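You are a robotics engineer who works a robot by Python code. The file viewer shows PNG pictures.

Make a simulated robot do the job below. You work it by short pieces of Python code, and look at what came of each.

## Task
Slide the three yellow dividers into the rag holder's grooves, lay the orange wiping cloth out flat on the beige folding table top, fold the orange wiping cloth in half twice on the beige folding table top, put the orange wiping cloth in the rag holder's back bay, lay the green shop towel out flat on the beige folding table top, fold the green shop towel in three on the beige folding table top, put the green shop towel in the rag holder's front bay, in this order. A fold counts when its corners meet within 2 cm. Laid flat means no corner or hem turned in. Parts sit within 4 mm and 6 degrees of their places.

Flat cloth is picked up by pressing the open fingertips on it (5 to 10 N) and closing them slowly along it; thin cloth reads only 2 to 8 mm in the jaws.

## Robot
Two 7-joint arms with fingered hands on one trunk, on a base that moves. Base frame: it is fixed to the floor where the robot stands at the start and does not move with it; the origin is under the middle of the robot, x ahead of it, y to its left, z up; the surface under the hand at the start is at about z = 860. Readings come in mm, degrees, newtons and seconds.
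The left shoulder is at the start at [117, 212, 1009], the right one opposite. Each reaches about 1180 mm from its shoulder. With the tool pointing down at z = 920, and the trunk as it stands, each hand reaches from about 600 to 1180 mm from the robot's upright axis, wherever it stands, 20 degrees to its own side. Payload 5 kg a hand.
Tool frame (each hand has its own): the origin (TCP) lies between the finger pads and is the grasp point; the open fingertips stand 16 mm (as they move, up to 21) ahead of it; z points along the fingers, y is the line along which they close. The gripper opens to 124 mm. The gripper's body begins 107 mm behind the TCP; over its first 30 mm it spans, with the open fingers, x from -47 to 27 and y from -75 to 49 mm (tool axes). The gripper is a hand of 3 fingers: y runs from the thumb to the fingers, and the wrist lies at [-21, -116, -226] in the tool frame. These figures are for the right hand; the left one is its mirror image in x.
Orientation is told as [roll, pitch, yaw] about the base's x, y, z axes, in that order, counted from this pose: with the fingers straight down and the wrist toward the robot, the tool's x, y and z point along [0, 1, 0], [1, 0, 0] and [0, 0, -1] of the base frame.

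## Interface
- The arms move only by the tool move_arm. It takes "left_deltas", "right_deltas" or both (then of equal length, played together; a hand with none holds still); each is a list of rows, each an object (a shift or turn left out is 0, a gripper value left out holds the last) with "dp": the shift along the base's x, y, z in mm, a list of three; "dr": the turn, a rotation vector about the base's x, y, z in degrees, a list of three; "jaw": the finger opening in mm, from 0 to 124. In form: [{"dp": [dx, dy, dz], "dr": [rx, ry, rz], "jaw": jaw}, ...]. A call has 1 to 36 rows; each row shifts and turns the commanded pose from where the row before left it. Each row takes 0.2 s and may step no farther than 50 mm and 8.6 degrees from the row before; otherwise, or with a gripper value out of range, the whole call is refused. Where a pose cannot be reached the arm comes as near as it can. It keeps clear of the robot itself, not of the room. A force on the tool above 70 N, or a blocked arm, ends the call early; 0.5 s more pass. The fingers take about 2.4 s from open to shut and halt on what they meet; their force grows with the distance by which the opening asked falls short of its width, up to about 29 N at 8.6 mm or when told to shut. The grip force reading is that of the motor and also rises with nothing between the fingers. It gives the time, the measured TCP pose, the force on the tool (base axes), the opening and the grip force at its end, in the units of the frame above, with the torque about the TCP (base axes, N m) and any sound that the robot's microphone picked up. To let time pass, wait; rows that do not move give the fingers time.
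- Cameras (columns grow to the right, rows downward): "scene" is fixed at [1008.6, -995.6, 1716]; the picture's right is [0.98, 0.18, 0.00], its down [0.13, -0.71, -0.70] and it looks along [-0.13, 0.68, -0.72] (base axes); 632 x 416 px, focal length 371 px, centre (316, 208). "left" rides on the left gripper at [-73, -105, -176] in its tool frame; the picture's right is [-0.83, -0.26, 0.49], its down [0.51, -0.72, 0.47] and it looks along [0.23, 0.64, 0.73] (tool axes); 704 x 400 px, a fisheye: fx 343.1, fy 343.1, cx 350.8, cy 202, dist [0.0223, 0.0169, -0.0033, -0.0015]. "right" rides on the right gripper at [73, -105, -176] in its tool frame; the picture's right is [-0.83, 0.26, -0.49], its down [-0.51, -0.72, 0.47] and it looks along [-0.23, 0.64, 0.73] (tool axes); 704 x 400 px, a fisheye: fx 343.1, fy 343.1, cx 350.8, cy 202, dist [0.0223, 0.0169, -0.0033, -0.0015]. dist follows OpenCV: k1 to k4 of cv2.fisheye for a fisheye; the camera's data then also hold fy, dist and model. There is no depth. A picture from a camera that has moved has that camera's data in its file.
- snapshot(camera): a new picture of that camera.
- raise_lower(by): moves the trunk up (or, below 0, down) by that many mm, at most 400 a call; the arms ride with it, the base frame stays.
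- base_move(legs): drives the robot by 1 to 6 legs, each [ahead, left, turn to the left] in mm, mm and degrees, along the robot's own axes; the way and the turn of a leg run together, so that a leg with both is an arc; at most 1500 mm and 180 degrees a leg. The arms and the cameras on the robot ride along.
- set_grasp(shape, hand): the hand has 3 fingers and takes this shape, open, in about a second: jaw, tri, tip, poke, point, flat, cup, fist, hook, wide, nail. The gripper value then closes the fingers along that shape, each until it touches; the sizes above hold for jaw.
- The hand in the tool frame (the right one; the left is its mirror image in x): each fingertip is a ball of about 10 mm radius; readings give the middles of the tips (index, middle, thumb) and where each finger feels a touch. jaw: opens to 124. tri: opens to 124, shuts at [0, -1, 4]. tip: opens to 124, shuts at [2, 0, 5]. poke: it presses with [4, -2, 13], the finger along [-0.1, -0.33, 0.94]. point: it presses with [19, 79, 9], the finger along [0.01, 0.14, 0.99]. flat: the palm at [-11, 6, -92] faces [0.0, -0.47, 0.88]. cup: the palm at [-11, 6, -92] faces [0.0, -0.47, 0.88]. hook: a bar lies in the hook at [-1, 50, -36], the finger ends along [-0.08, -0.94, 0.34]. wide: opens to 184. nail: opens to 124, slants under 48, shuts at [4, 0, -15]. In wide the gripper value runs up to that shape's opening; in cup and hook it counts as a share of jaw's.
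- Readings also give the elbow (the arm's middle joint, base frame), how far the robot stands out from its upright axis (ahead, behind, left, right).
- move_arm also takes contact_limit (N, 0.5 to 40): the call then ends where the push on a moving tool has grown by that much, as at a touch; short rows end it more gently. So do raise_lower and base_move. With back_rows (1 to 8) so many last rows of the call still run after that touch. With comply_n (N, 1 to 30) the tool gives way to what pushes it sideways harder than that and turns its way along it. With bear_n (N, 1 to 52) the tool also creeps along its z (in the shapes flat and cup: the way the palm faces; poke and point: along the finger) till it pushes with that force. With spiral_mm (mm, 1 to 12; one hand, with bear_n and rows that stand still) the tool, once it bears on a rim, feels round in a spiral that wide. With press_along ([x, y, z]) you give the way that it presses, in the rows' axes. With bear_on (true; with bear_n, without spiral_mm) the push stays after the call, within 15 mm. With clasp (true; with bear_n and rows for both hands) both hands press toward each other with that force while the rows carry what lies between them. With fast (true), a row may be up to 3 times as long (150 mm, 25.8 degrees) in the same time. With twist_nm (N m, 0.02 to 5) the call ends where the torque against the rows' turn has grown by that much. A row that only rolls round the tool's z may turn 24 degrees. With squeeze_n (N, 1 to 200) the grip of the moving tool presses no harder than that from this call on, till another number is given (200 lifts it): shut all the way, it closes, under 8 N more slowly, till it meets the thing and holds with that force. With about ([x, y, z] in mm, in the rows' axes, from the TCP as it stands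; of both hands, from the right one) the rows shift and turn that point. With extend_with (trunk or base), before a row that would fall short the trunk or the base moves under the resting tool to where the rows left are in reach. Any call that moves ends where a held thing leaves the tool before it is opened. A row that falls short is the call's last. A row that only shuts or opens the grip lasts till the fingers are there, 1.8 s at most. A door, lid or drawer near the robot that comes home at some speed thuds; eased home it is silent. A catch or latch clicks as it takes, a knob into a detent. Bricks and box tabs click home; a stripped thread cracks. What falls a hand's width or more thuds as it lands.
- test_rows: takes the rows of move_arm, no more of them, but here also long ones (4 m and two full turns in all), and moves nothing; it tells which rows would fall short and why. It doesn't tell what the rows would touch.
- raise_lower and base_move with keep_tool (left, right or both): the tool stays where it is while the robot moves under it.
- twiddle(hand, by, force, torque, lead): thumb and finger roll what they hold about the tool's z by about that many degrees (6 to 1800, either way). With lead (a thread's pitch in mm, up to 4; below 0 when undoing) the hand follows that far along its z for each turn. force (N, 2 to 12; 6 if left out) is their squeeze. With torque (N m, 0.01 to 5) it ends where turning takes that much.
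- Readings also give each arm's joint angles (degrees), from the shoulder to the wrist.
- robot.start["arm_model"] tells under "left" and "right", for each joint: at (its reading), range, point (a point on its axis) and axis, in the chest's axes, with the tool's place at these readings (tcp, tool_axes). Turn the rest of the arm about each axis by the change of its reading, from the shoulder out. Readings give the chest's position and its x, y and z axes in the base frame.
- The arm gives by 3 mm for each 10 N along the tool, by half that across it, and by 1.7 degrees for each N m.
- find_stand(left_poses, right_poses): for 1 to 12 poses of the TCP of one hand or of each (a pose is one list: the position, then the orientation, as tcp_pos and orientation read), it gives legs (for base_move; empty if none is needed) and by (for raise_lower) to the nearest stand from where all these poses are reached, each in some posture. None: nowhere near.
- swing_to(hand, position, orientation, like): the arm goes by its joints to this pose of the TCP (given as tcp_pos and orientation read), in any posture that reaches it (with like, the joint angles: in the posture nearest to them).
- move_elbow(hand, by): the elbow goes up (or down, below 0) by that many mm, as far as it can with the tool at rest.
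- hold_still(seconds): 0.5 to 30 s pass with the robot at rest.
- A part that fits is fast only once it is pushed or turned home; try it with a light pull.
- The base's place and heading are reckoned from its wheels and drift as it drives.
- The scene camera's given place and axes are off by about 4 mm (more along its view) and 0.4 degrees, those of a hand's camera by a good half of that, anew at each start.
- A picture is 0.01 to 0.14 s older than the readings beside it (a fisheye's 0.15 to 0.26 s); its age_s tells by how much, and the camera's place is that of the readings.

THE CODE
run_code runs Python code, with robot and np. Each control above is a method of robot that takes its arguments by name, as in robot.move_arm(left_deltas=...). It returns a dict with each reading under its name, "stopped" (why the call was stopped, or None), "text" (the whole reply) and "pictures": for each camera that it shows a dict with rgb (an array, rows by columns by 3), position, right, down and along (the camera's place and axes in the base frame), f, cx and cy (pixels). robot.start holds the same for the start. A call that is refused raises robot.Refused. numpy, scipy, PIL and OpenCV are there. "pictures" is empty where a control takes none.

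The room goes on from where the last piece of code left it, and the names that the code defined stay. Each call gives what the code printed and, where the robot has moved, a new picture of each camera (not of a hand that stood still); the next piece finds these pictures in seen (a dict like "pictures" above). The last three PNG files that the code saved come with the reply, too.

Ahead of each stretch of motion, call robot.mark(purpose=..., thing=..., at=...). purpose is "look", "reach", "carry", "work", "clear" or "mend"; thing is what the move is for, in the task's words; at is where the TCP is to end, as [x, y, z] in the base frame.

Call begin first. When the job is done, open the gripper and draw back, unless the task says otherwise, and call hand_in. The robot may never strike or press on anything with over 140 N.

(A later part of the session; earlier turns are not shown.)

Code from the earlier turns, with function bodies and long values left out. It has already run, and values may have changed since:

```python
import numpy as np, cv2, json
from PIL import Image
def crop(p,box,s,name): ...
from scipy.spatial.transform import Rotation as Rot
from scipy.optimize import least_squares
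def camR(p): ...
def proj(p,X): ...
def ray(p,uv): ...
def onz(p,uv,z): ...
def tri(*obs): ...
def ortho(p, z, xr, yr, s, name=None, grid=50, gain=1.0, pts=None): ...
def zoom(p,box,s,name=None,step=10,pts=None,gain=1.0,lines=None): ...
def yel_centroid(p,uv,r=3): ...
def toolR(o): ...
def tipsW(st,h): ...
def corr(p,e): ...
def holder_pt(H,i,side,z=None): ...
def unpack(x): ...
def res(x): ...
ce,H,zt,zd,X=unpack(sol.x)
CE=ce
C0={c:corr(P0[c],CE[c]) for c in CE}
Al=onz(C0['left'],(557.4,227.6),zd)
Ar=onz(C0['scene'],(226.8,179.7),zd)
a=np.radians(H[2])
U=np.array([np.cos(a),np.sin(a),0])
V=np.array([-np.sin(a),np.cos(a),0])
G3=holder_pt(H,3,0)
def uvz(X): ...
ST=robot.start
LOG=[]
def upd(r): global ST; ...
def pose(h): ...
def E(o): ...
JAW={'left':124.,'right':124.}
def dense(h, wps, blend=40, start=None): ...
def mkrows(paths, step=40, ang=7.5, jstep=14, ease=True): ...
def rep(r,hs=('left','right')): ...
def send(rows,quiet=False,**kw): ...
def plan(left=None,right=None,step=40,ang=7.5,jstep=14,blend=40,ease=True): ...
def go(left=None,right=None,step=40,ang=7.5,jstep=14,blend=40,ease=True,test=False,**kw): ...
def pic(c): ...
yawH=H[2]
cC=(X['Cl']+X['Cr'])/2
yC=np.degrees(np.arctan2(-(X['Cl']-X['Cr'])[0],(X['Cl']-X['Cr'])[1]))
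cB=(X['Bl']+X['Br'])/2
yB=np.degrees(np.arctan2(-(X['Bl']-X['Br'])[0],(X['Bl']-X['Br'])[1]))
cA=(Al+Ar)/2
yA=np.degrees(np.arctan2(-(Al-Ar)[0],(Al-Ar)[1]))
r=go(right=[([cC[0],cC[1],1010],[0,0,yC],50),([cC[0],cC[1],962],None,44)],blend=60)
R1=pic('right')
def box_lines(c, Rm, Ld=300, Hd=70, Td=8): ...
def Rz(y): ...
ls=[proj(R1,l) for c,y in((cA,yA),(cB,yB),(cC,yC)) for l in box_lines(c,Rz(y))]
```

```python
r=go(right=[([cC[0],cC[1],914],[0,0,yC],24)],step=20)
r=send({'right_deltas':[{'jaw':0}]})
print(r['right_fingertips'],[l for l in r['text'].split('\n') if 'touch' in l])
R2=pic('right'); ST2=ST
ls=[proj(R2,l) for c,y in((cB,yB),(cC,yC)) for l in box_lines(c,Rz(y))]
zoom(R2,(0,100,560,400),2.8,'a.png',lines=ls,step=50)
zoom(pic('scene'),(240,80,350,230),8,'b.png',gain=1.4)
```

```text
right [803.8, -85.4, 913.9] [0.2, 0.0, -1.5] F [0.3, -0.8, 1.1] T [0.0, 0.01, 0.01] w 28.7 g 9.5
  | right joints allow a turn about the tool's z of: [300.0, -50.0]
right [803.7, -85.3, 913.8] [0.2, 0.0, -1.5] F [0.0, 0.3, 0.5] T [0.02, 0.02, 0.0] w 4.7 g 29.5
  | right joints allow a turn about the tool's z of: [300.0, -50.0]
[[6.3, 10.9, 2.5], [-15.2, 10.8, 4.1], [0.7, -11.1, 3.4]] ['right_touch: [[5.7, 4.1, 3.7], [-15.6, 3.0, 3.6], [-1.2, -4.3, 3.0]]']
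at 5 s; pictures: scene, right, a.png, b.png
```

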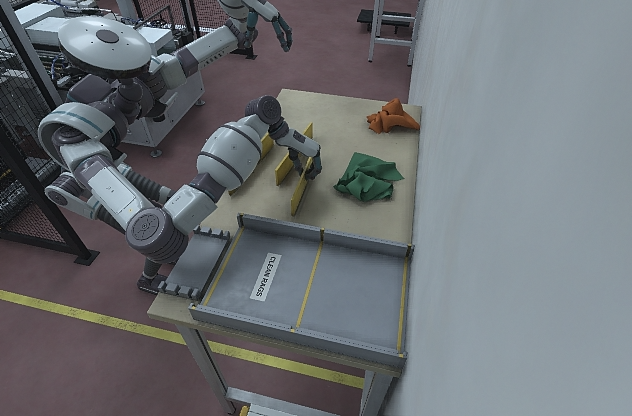

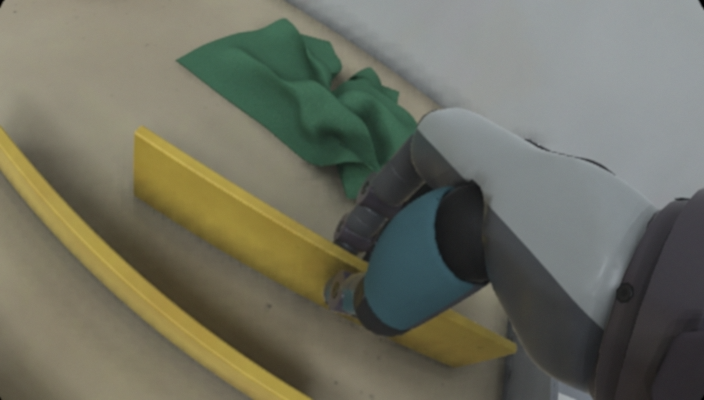

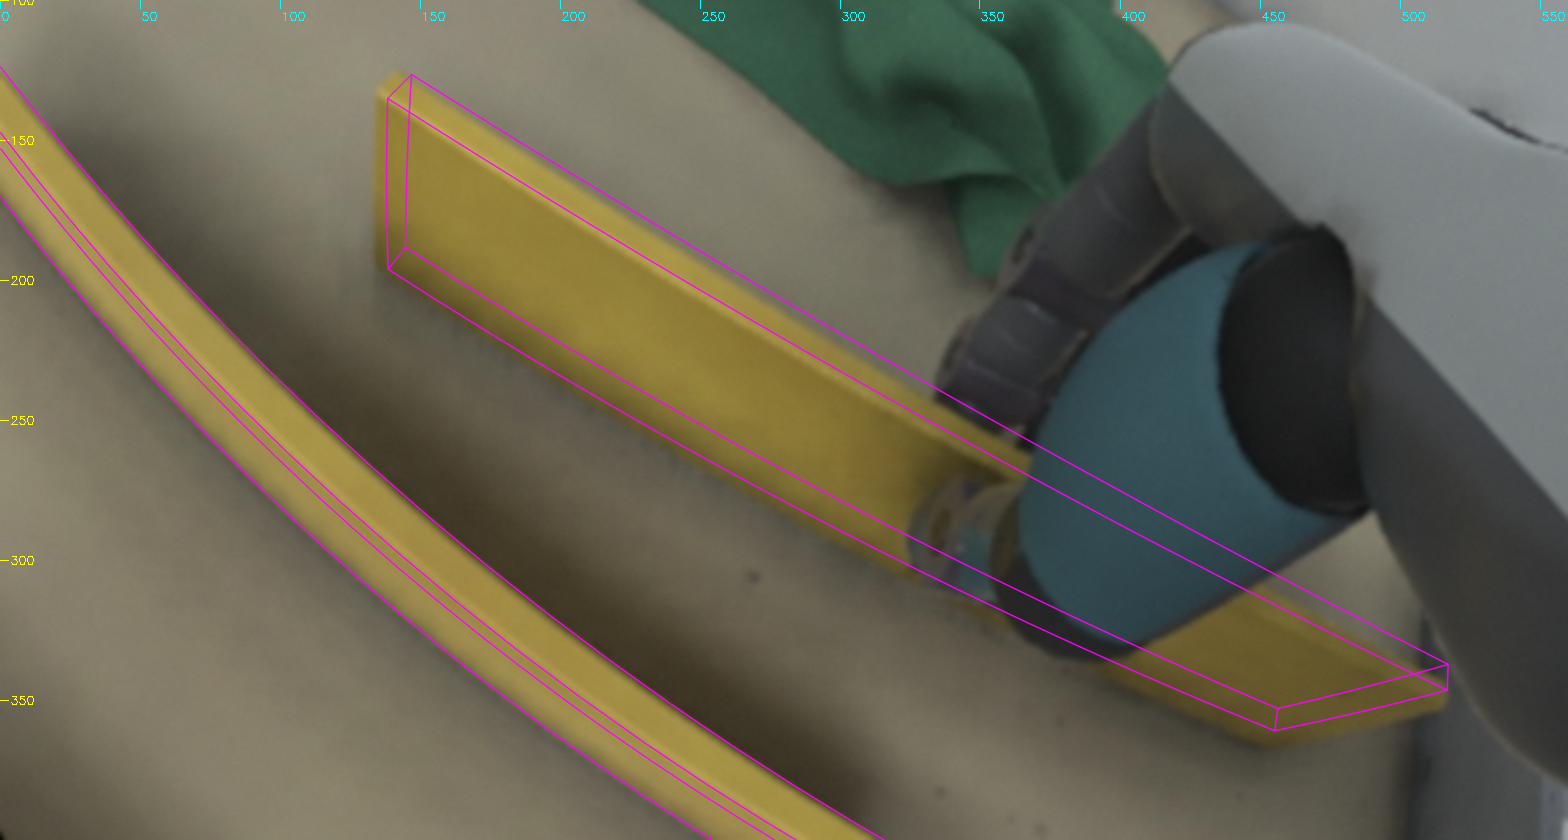

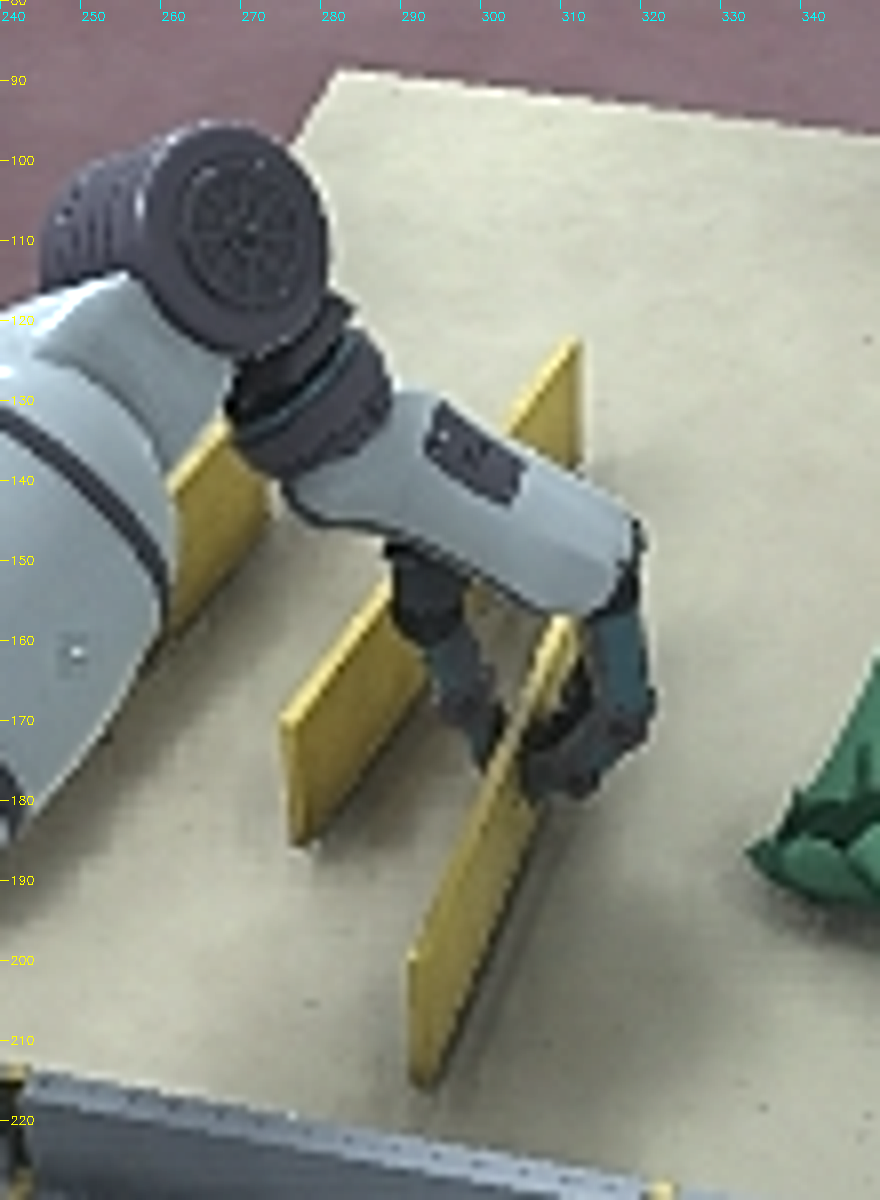

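```python
from scipy.ndimage import map_coordinates
def yimg(p):
    a=p['rgb'].astype(float); return (a[...,0]+a[...,1])/2-a[...,2], (a[...,0]+a[...,1])/2
def sil_edges(p,c,Rm,dims,n=40):
    Td,Ld,Hd=dims; cam=Rm.T@(np.array(p['position'])-c)
    lo=np.array([-Td/2,-Ld/2,-Hd]); hi=np.array([Td/2,Ld/2,0])
    vis={(k,s):(cam[k]>hi[k] if s else cam[k]<lo[k]) for k in range(3) for s in(0,1)}
    out=[]
    for k in range(3):
        i,j=[m for m in range(3) if m!=k]
        for si in(0,1):
            for sj in(0,1):
                if vis[(i,si)]!=vis[(j,sj)]:
                    m={0:2,1:n,2:10}[k]
                    for t in (np.arange(m)+1)/(m+1):
                        q=np.zeros(3); q[i]=si; q[j]=sj; q[k]=t; out.append((q,k))
    return out
def bpt(c,Rm,dims,q):
    Td,Ld,Hd=dims; return c+((np.asarray(q)-[.5,.5,1])*[Td,Ld,Hd])@Rm.T
def find_edges(p,c,Rm,dims,rng=6,zmin=None):
    Y,B=yimg(p); out=[]
    for q,k in sil_edges(p,c,Rm,dims):
        if zmin is not None and bpt(c,Rm,dims,q)[2]<zmin: continue
        u=proj(p,bpt(c,Rm,dims,q)); q2=q.copy(); q2[k]+=.01; t=proj(p,bpt(c,Rm,dims,q2))-u; t/=np.linalg.norm(t); nrm=np.array([-t[1],t[0]])
        qi=np.array([.5,.5,.5]); qi[k]=q[k]
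        if (proj(p,bpt(c,Rm,dims,qi))-u)@nrm>0: nrm=-nrm
        s=np.arange(-rng-3,rng+3.01,.25); pts=u+s[:,None]*nrm
        if pts.min()<2 or pts[:,0].max()>Y.shape[1]-2 or pts[:,1].max()>Y.shape[0]-2: continue
        pr=np.mean([map_coordinates(Y,[pts[:,1]+o*t[1]-.5,pts[:,0]+o*t[0]-.5],order=1) for o in(-1,0,1)],0)
        br=np.mean([map_coordinates(B,[pts[:,1]+o*t[1]-.5,pts[:,0]+o*t[0]-.5],order=1) for o in(-1,0,1)],0)
        g=-np.gradient(cv2.GaussianBlur(pr[None],(0,0),2.5)[0]); g[:12]=0; g[-12:]=0; i=int(np.argmax(g))
        if i<=12 or i>=len(s)-13: continue
        a,b=pr[i-10],pr[i+10]
        if a/br[i-10]<.42 or b/br[i+10]>.36 or a-b<22 or br[i+10]<55: continue
        d=np.clip(g[i-10:i+11],0,None); d=np.clip(d-.3*d.max(),0,None); e=(d*s[i-10:i+11]).sum()/d.sum()
        out.append((q,u+e*nrm,nrm))
    return out
def fit_div(cams,c0,R0_,dims=(8,300,69.2),sig=(4,4,3,3,3,3),sigd=None,rngs=(8,3,2),extra=None,zmin=None):
    x=np.zeros(9)
    def mdl(x): return c0+R0_@x[:3], R0_@Rot.from_rotvec(np.radians(x[3:6])).as_matrix(), np.array(dims)+x[6:]
    for rng in rngs:
        c,Rm,dm=mdl(x); ed=[(p,find_edges(p,c,Rm,dm,rng if p.get('model') else min(rng,2.5),zmin)) for p in cams]
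        def rs(x):
            c,Rm,dm=mdl(x); r=[x[:6]/np.array(sig),x[6:]/np.array(sigd or (1e-3,)*3)]
            for p,e in ed:
                if not e: continue
                q=np.array([a[0] for a in e]); u=np.array([a[1] for a in e]); nn=np.array([a[2] for a in e])
                r.append(((proj(p,bpt(c,Rm,dm,q))-u)*nn).sum(1)/(0.5 if p.get('model') else 1.5))
            if extra: r.append(extra(c,Rm))
            return np.concatenate(r)
        s=least_squares(rs,x,loss='soft_l1'); x=s.x
    c,Rm,dm=mdl(x); print('edges',[len(e) for p,e in ed],'rms',np.sqrt(np.mean(s.fun**2)).round(2),'c',c,'rpy',Rot.from_matrix(Rm).as_euler('xyz',degrees=True),'dims',dm,'sd',np.sqrt(np.diag(np.linalg.inv(s.jac.T@s.jac)))[:6])
    return c,Rm,dm,ed
print('C before, R1'); c1,Rm1,dm1,ed=fit_div([R1,C0['right'],C0['left']],cC,Rz(yC),sig=(4,4,3,.05,.05,3),sigd=(1,2,2))
print('C held'); c2,Rm2,dm2,ed=fit_div([R2],cC+[-3,0,0],Rz(yC-1.2),dims=dm1,sig=(4,4,3,.05,2,3))
print('B, R2');_=fit_div([R2,R1,C0['right'],C0['left']],cB,Rz(yB),dims=dm1,sig=(4,4,3,.05,.05,3))
zoom(R2,(0,100,560,400),2.8,'a.png',lines=[proj(R2,l) for l in box_lines(c2,Rm2,dm2[1],dm2[2],dm2[0])],pts=[e[1] for e in ed[0][1]],step=50)
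```

```text
C before, R1
edges [78, 104, 104] rms 0.55 c [805.21 -83.88 930.77] rpy [-0.    0.01 -1.59] dims [  7.17 301.44  66.89] sd [0.14 0.12 0.32 0.05 0.05 0.04]
C held
edges [79] rms 0.32 c [802.62 -82.4  930.41] rpy [-0.    2.02 -2.66] dims [  7.17 301.44  66.89] sd [0.16 0.19 0.23 0.05 0.11 0.04]
B, R2
edges [45, 49, 83, 104] rms 0.45 c [739.92  39.07 930.95] rpy [  0.01   0.1  -11.49] dims [  7.17 301.44  66.89] sd [0.07 0.15 0.2  0.05 0.06 0.03]
at 5 s; pictures: a.png
```

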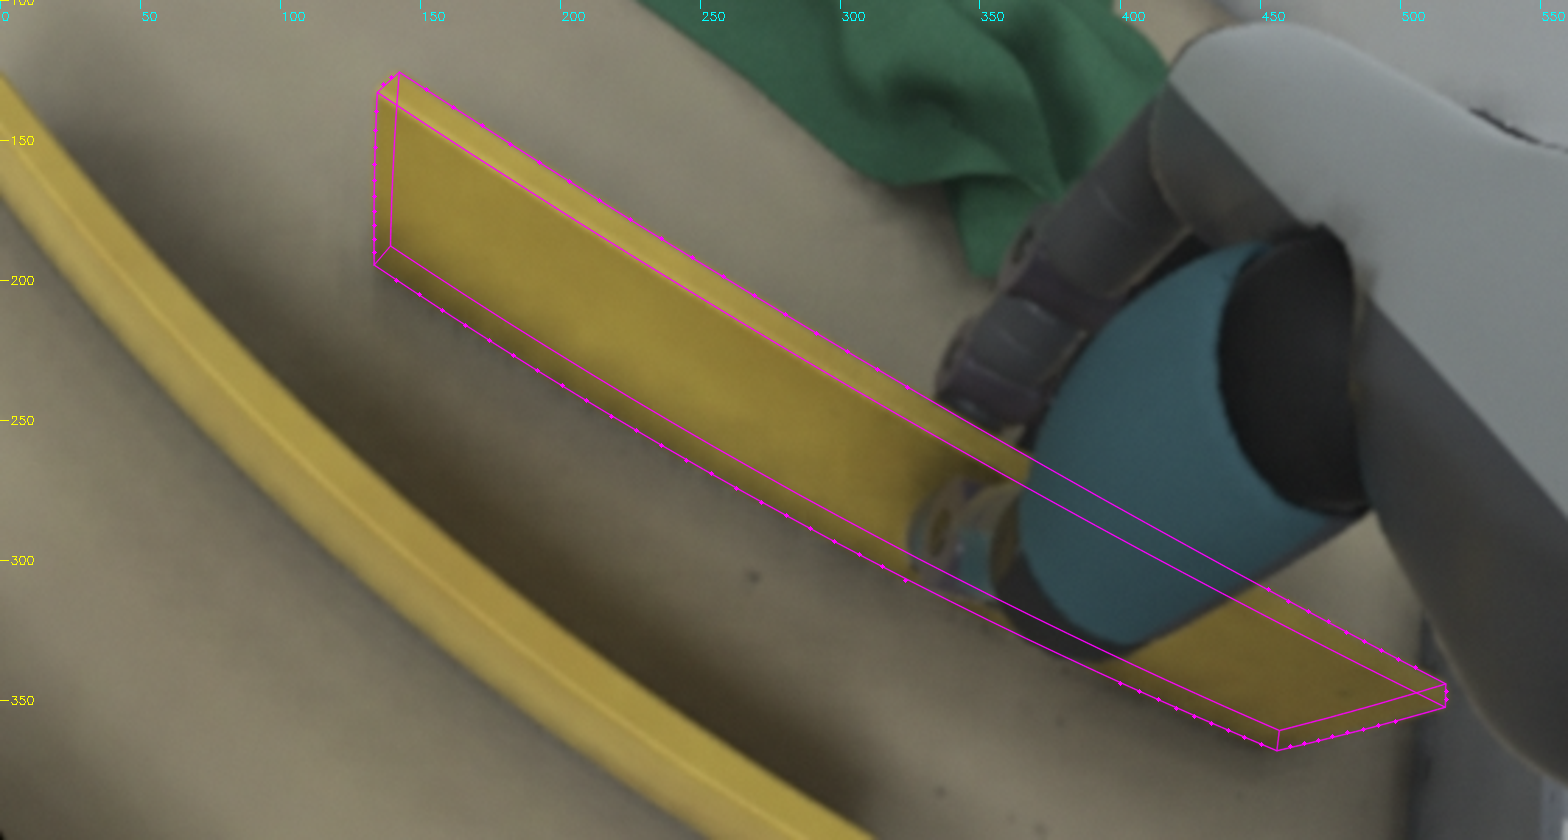

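```python
DIM=np.array([7.6,301.4,67.5])
def inhand(c,Rm,h='right'):
    p,r=pose(h); return r.inv().apply(c-p), r.inv()*Rot.from_matrix(Rm)
def tcp_for(cb,Rd,IH):
    # cb: middle of the divider's bottom face, Rd: its rotation
    rd=E(Rd); top=np.array(cb)+rd.apply([0,0,DIM[2]]); r=rd*IH[1].inv(); return top-r.apply(IH[0]), r
IH=inhand(c2,Rm2)
G2=holder_pt(H,2,0)
pt,rt=tcp_for(G2+[0,0,10],[0,0,yawH],IH); print(pt,rt.as_euler('xyz',degrees=True))
robot.mark(purpose='carry',thing='yellow divider',at=[float(pt[0]),float(pt[1]),float(pt[2]-60)])
p,_=pose('right')
r=go(right=[(p+[0,0,92],None),([pt[0],pt[1],p[2]+92],rt),(pt,None)],blend=35,step=35)
R3=pic('right'); ST3=ST; S3=pic('scene')
def held(h='right'):
    p,r=pose(h); return p+r.apply(IH[0]),(r*IH[1]).as_matrix()
c3,Rm3,dm,ed=fit_div([R3,S3],*held(),dims=DIM,sig=(1.5,2,2,2,3,3))
mpts=[holder_pt(H,i,s) for i in(1,2,3) for s in(1,-1)]
zoom(R3,(60,60,600,400),2.8,'a.png',lines=[proj(R3,l) for l in box_lines(c3,Rm3,dm[1],dm[2],dm[0])],pts=proj(R3,mpts),step=50,gain=1.2)
zoom(R3,(110,160,190,240),12,'b.png',gain=1.3)
zoom(R3,(410,320,490,400),12,'c.png',gain=1.5)
```

```text
[ 895.86 -476.22  979.31] [ 0.16 -2.01 -1.51]
right [896.3, -478.5, 980.5] [-0.4, -2.1, -2.0] F [-0.9, -0.3, -2.1] T [0.0, -0.03, -0.01] w 3.8 g 29.2
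  | right joints allow a turn about the tool's z of: [140.0, -10.0]
edges [81, 26] rms 0.26 c [ 895.71 -476.85  995.44] rpy [-0.92  0.33 -4.14] dims [  7.6 301.4  67.5] sd [0.25 0.54 0.33 0.23 0.13 0.14]
at 9 s; pictures: scene, right, a.png, b.png, c.png
```

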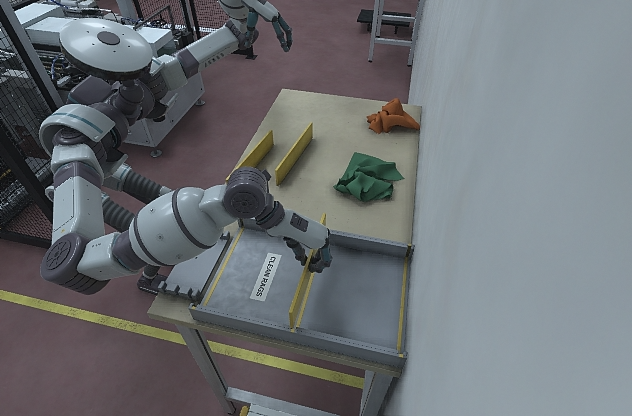

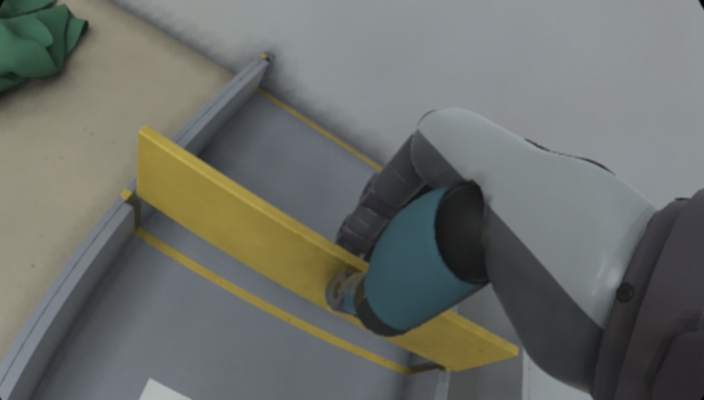

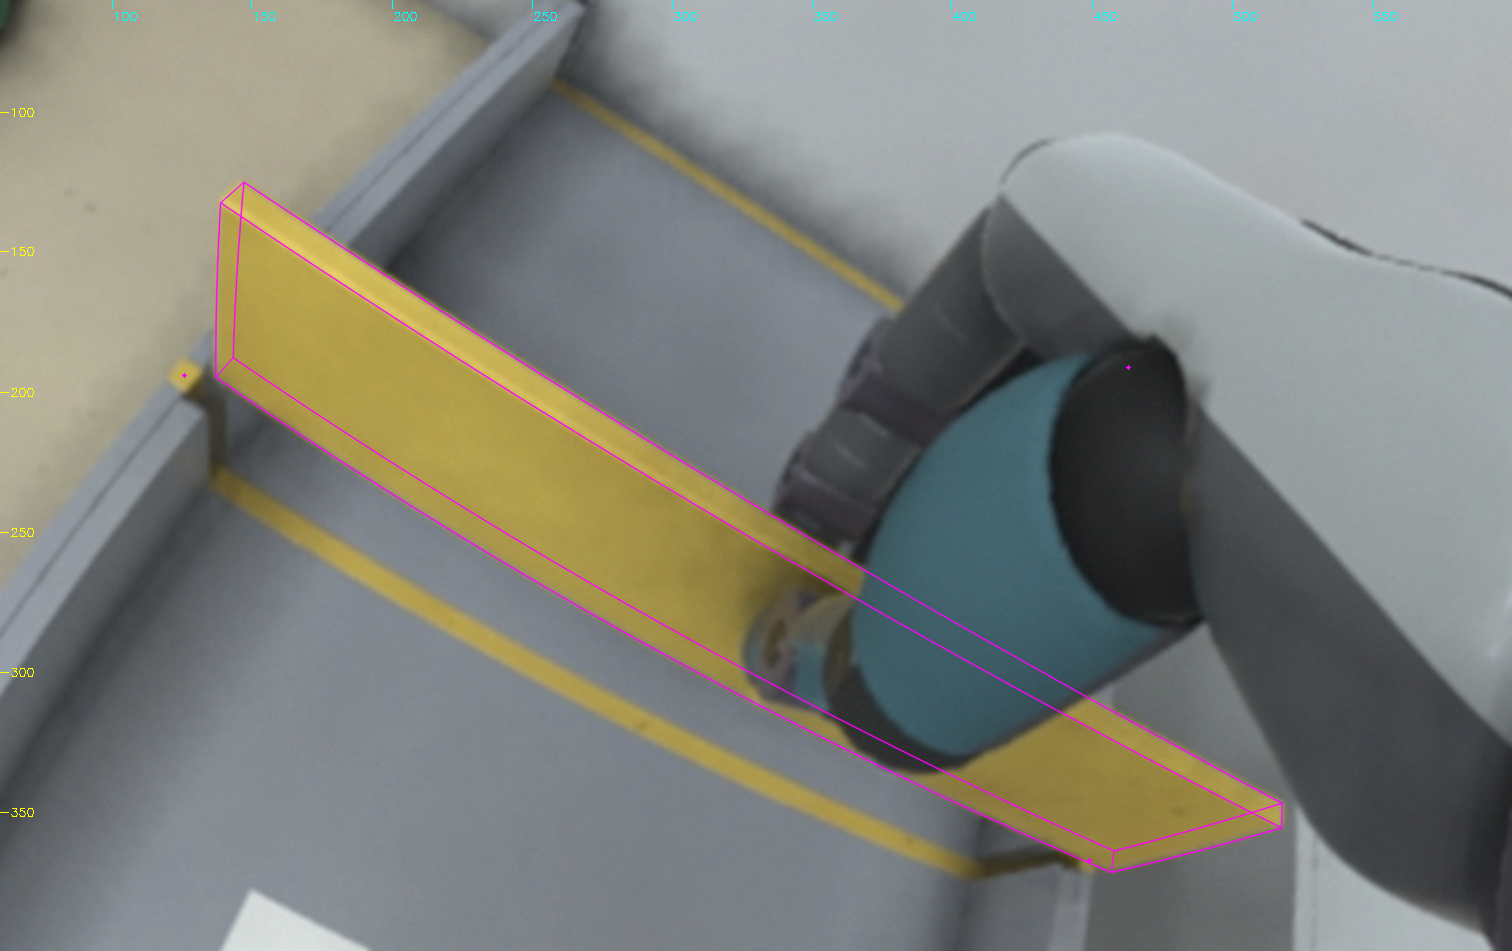

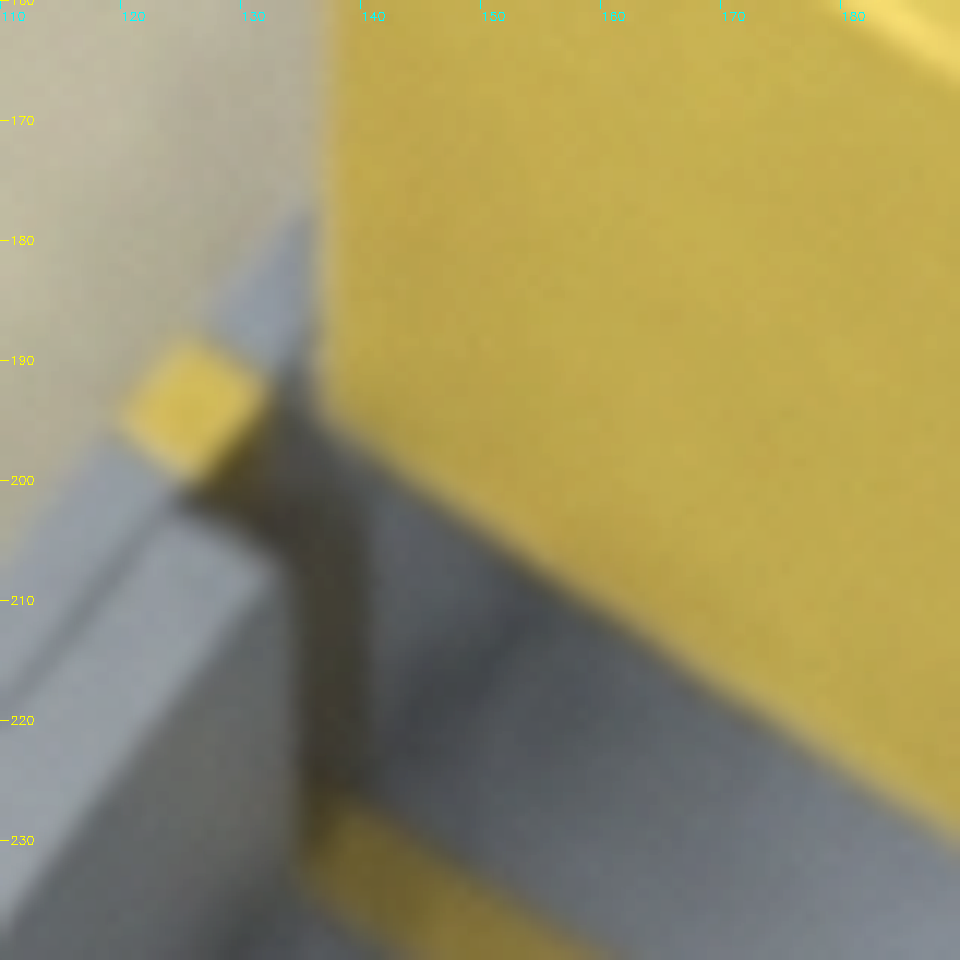

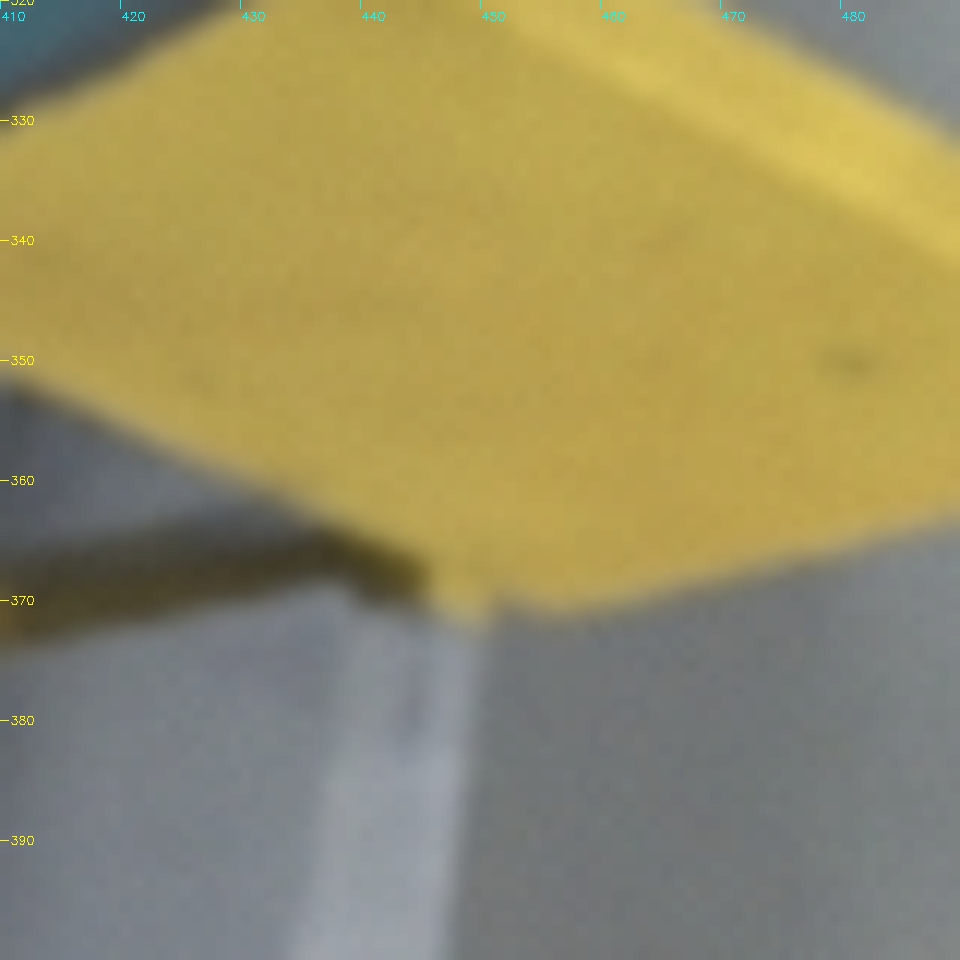

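```python
def hv(X,G=G2): X=np.array(X); return np.array([(X-G)@U,(X-G)@V,X[2]])
for uv in [(126,188),(132.5,192),(126.5,200),(119.5,194.7),(123.5,201.5),(133,207.5),(445.7,370.8),(451,372.3),(445.7,367),(439,370)]:
    print(uv,hv(onz(R3,uv,918.4)))
def onplane(p,uv,P,n):
    d=ray(p,uv); o=np.array(p['position']); return o+d*((P-o)@n)/(d@n)
print('inner edges')
for uv in [(133.7,208),(134.3,215),(135,228),(140.3,205),(140.8,215),(141.2,224)]: print(uv,hv(onplane(R3,uv,G2+V*144,V)))
for uv in [(438,368.7),(425,371),(412,374),(425,364),(412,366)]: print(uv,hv(onplane(R3,uv,G2-V*144,V)))
for q in [(0,1,0),(1,1,0),(0,0,0),(1,0,0)]: print(q,hv(bpt(c3,Rm3,DIM,q)))
print(ST['right_joint angles'],ST['right_elbow'],ST['right_fingertips'],ST.get('right_touch'))
def orthoH(p,z,ur,vr,s,G=G2,gain=1.3):
    us=ur[1]-(np.arange(int((ur[1]-ur[0])*s))+.5)/s; vs=vr[1]-(np.arange(int((vr[1]-vr[0])*s))+.5)/s
    Vv,Uu=np.meshgrid(vs,us); Xw=np.array([G[0],G[1],z])+Uu[...,None]*U+Vv[...,None]*V
    uv=proj(p,Xw).astype(np.float32); im=cv2.remap(p['rgb'],uv[...,0]-.5,uv[...,1]-.5,cv2.INTER_CUBIC)
    im=np.clip(im*gain,0,255).astype(np.uint8)
    st=5 if s>=8 else 20
    for u in range(int(np.ceil(ur[0]/st))*st,int(ur[1]),st): cv2.line(im,(0,int((ur[1]-u)*s)),(12,int((ur[1]-u)*s)),(255,0,0),1); cv2.putText(im,str(u),(14,int((ur[1]-u)*s)+4),0,.4,(255,0,0),1)
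    for v in range(int(np.ceil(vr[0]/st))*st,int(vr[1]),st): cv2.line(im,(int((vr[1]-v)*s),0),(int((vr[1]-v)*s),12),(255,0,0),1); cv2.putText(im,str(v),(int((vr[1]-v)*s)-10,24),0,.4,(255,0,0),1)
    return im
Image.fromarray(np.hstack([orthoH(R3,918.4,(-25,25),(125,175),14),orthoH(R3,918.4,(-25,25),(-175,-125),14)])).save('a.png')
zoom(S3,(270,190,350,345),8,'b.png',gain=1.4,lines=None)
zoom(R3,(200,20,400,180),7,'c.png',gain=1.3)
```

```text
(126, 188) [  4.27 158.88 918.4 ]
(132.5, 192) [  4.53 152.74 918.4 ]
(126.5, 200) [ -3.65 152.3  918.4 ]
(119.5, 194.7) [ -3.28 159.33 918.4 ]
(123.5, 201.5) [ -6.   153.38 918.4 ]
(133, 207.5) [ -5.75 144.6  918.4 ]
(445.7, 370.8) [  -4.56 -152.49  918.4 ]
(451, 372.3) [  -3.96 -159.56  918.4 ]
(445.7, 367) [  -0.94 -151.83  918.4 ]
(439, 370) [  -6.35 -144.    918.4 ]
inner edges
(133.7, 208) [ -5.67 144.   918.19]
(134.3, 215) [ -5.06 144.   906.3 ]
(135, 228) [ -4.55 144.   882.77]
(140.3, 205) [  2.99 144.   910.13]
(140.8, 215) [  3.94 144.   892.34]
(141.2, 224) [  4.68 144.   874.82]
(438, 368.7) [  -4.8  -144.    916.76]
(425, 371) [  -4.31 -144.    898.6 ]
(412, 374) [  -4.75 -144.    879.19]
(425, 364) [   3.3  -144.    896.85]
(412, 366) [   4.36 -144.    876.74]
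(0, 1, 0) [  1.29 146.18 925.56]
(1, 1, 0) [  8.89 145.98 925.52]
(0, 0, 0) [  -6.35 -155.09  930.39]
(1, 0, 0) [   1.25 -155.28  930.35]
[127.4, 59.4, -61.2, 82.6, -110.3, 79.8, -158.8] [389.5, -607.3, 1012.5] [[6.8, 11.5, 3.9], [-16.1, 9.4, 5.2], [0.7, -11.1, 3.4]] [[7.0, 4.1, 4.7], [-15.9, 3.1, 3.9], [-1.2, -3.9, 2.7]]
at 9 s; pictures: a.png, b.png, c.png
```

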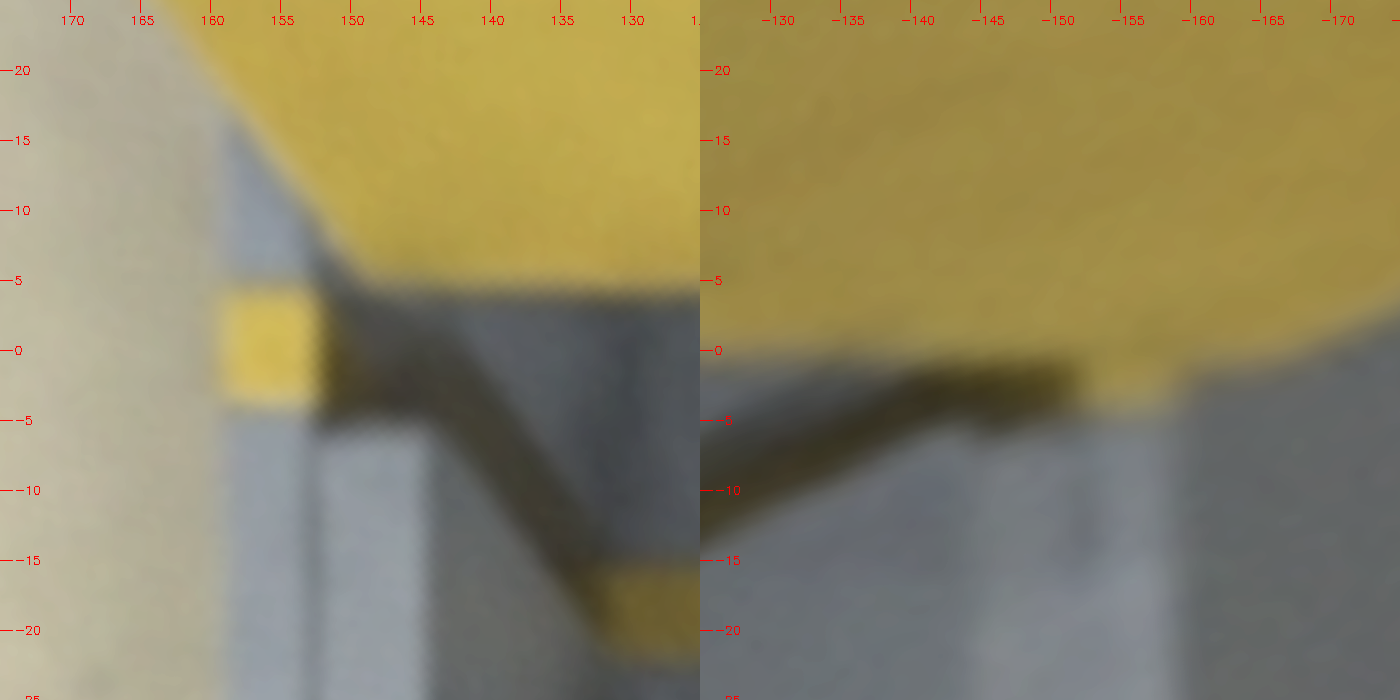

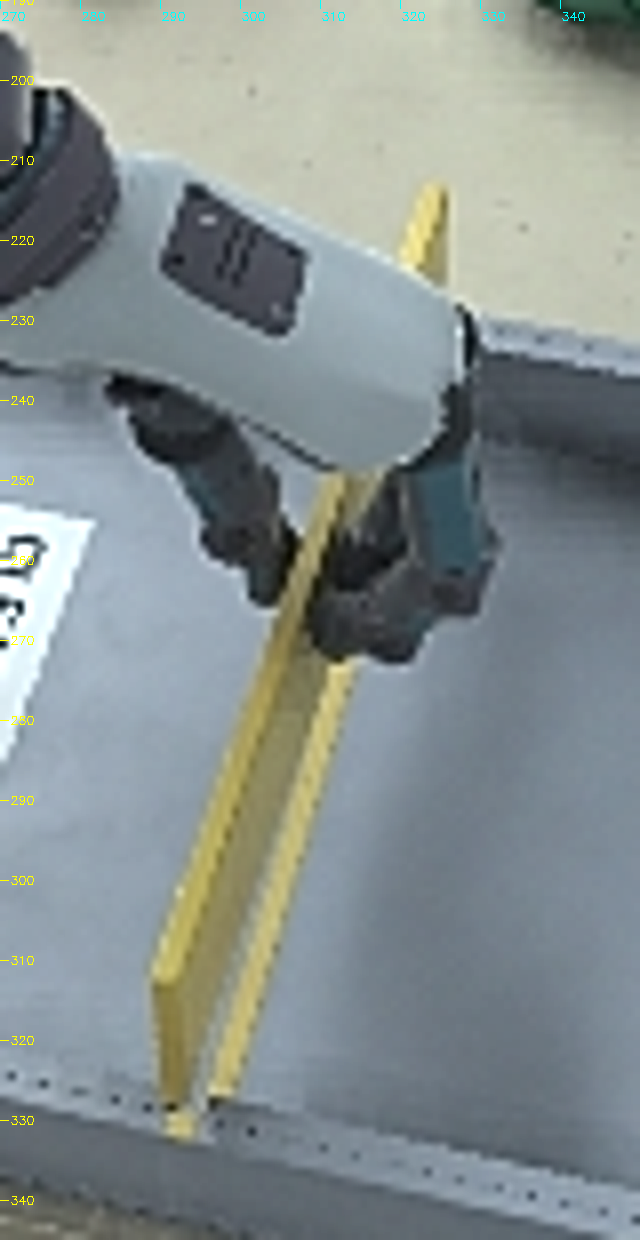

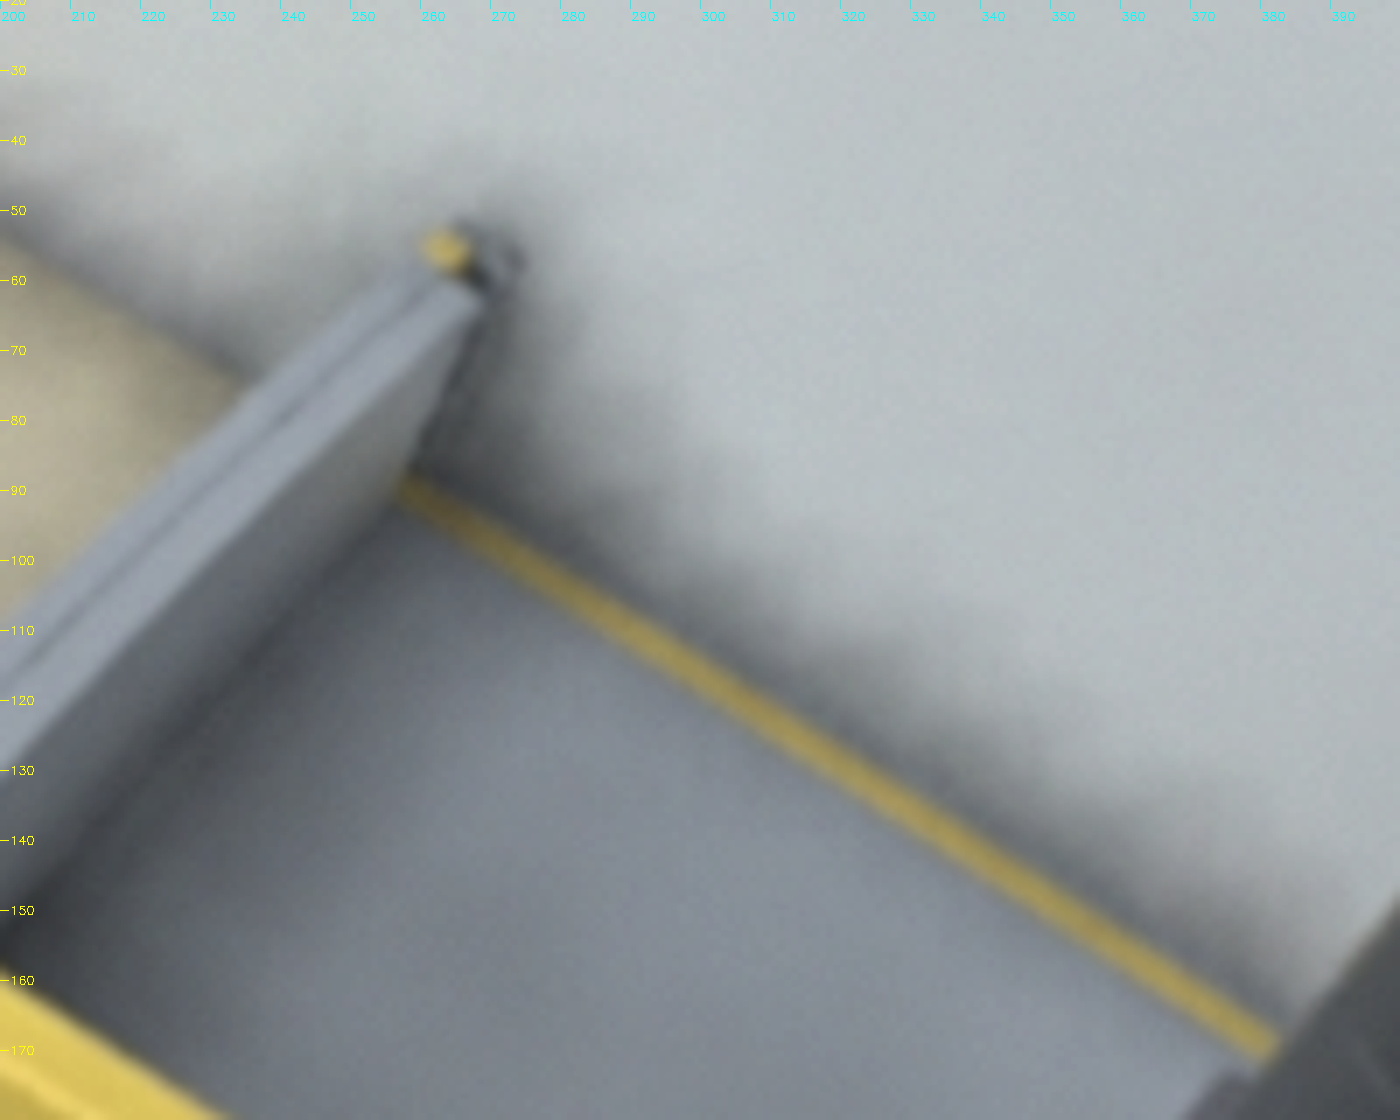

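```python
def corners(c,Rm,G):
    l=hv(bpt(c,Rm,DIM,(.5,1,0)),G); r=hv(bpt(c,Rm,DIM,(.5,0,0)),G)
    print('bottom L',l,'R',r,'mid',(l+r)/2,'tilt',Rot.from_matrix(Rm).as_euler('xyz',degrees=True)[1].round(2)); return l,r
IH=inhand(c3,Rm3)
pt,rt=tcp_for(G2+[0,0,3.5],[0,0,yawH],IH); print(pt,rt.as_euler('xyz',degrees=True))
r=go(right=[(pt,rt)],step=4,ang=1)
R4=pic('right'); S4=pic('scene')
c4,Rm4,dm,ed=fit_div([R4,S4],*held(),dims=DIM,sig=(1,1,1,1,1,1))
corners(c4,Rm4,G2)
Image.fromarray(np.hstack([orthoH(R4,918.4,(-25,25),(125,175),14),orthoH(R4,918.4,(-25,25),(-175,-125),14)])).save('a.png')
```

```text
[ 894.92 -474.69  974.4 ] [ 0.51 -2.46 -0.58]
right [897.2, -473.1, 973.8] [0.7, -2.4, -0.5] F [0.4, 0.3, -1.7] T [0.0, -0.01, -0.02] w 3.8 g 29.6
  | right joints allow a turn about the tool's z of: [140.0, -10.0]
edges [78, 25] rms 0.34 c [ 895.86 -470.98  989.67] rpy [ 0.08  0.11 -2.51] dims [  7.6 301.4  67.5] sd [0.23 0.51 0.31 0.21 0.13 0.14]
bottom L [  0.99 153.19 922.38] R [   1.86 -148.21  921.95] mid [  1.43   2.49 922.17] tilt 0.11
at 10 s; pictures: scene, right, a.png
```

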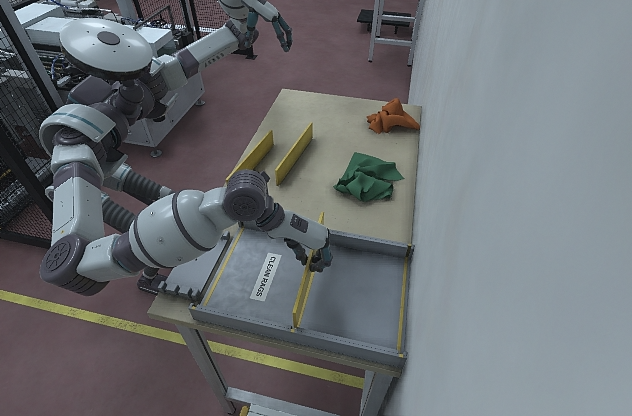

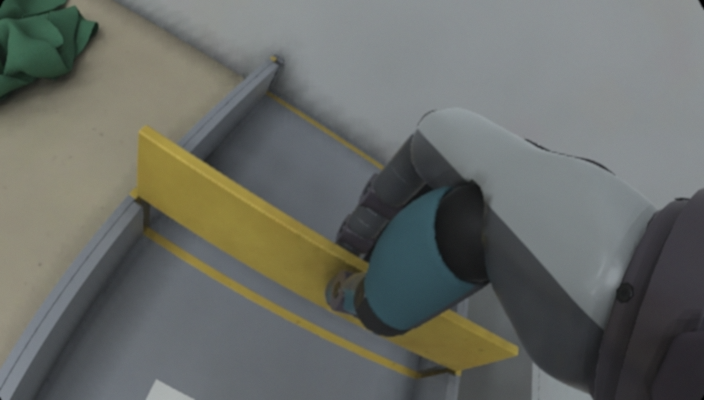

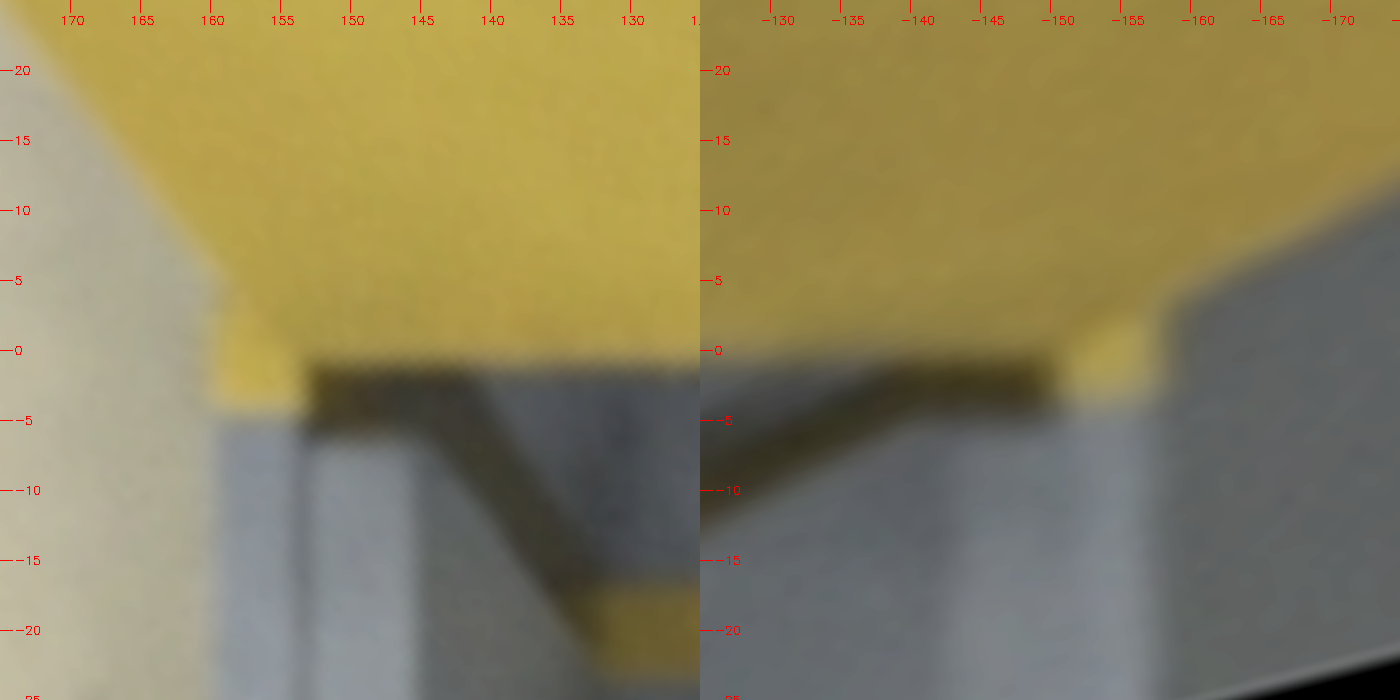

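```python
def rel(h,ds,drs=None,jaw=None,**kw):
    rows=[]
    for i,d in enumerate(ds):
        row={'dp':[float(v) for v in d]}
        if drs is not None: row['dr']=[float(v) for v in drs[i]]
        if jaw is not None: row['jaw']=float(jaw[i] if hasattr(jaw,'__len__') else jaw)
        rows.append(row)
    return send({h+'_deltas':rows},**kw)
Z=np.array([0,0,1.])
r=rel('right',[-1.5*U-1.4*V-1*Z]+[-2*Z]*6,contact_limit=4)
R5=pic('right'); S5=pic('scene')
c5,Rm5,dm,ed=fit_div([R5,S5],*held(),dims=DIM,sig=(1,1,1,1,1,1),zmin=921)
corners(c5,Rm5,G2)
Image.fromarray(np.hstack([orthoH(R5,918.4,(-25,25),(125,175),14),orthoH(R5,918.4,(-25,25),(-175,-125),14)])).save('a.png')
```

```text
STOPPED: stopped in row 5 (right hand): the force on the tool changed by as much as was asked; the commanded pose now lies on the row's line, as far along as the tool got
right [894.7, -473.7, 971.4] [0.4, -2.5, -0.5] F [1.3, 1.0, 0.1] T [-0.05, -0.01, -0.01] w 3.9 g 28.8
  | right joints allow a turn about the tool's z of: [140.0, -10.0] / stopped in row 5 (right hand): the force on the tool changed by as much as was asked; the commanded pose now lies on the row's line, as far along as the tool got
edges [38, 24] rms 0.37 c [ 893.07 -472.29  985.17] rpy [-0.13  0.18 -0.51] dims [  7.6 301.4  67.5] sd [0.78 0.88 1.09 0.47 0.5  0.34]
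bottom L [ -7.09 151.38 917.33] R [   4.34 -149.81  918.02] mid [ -1.37   0.78 917.67] tilt 0.18
at 12 s; pictures: scene, a.png
```

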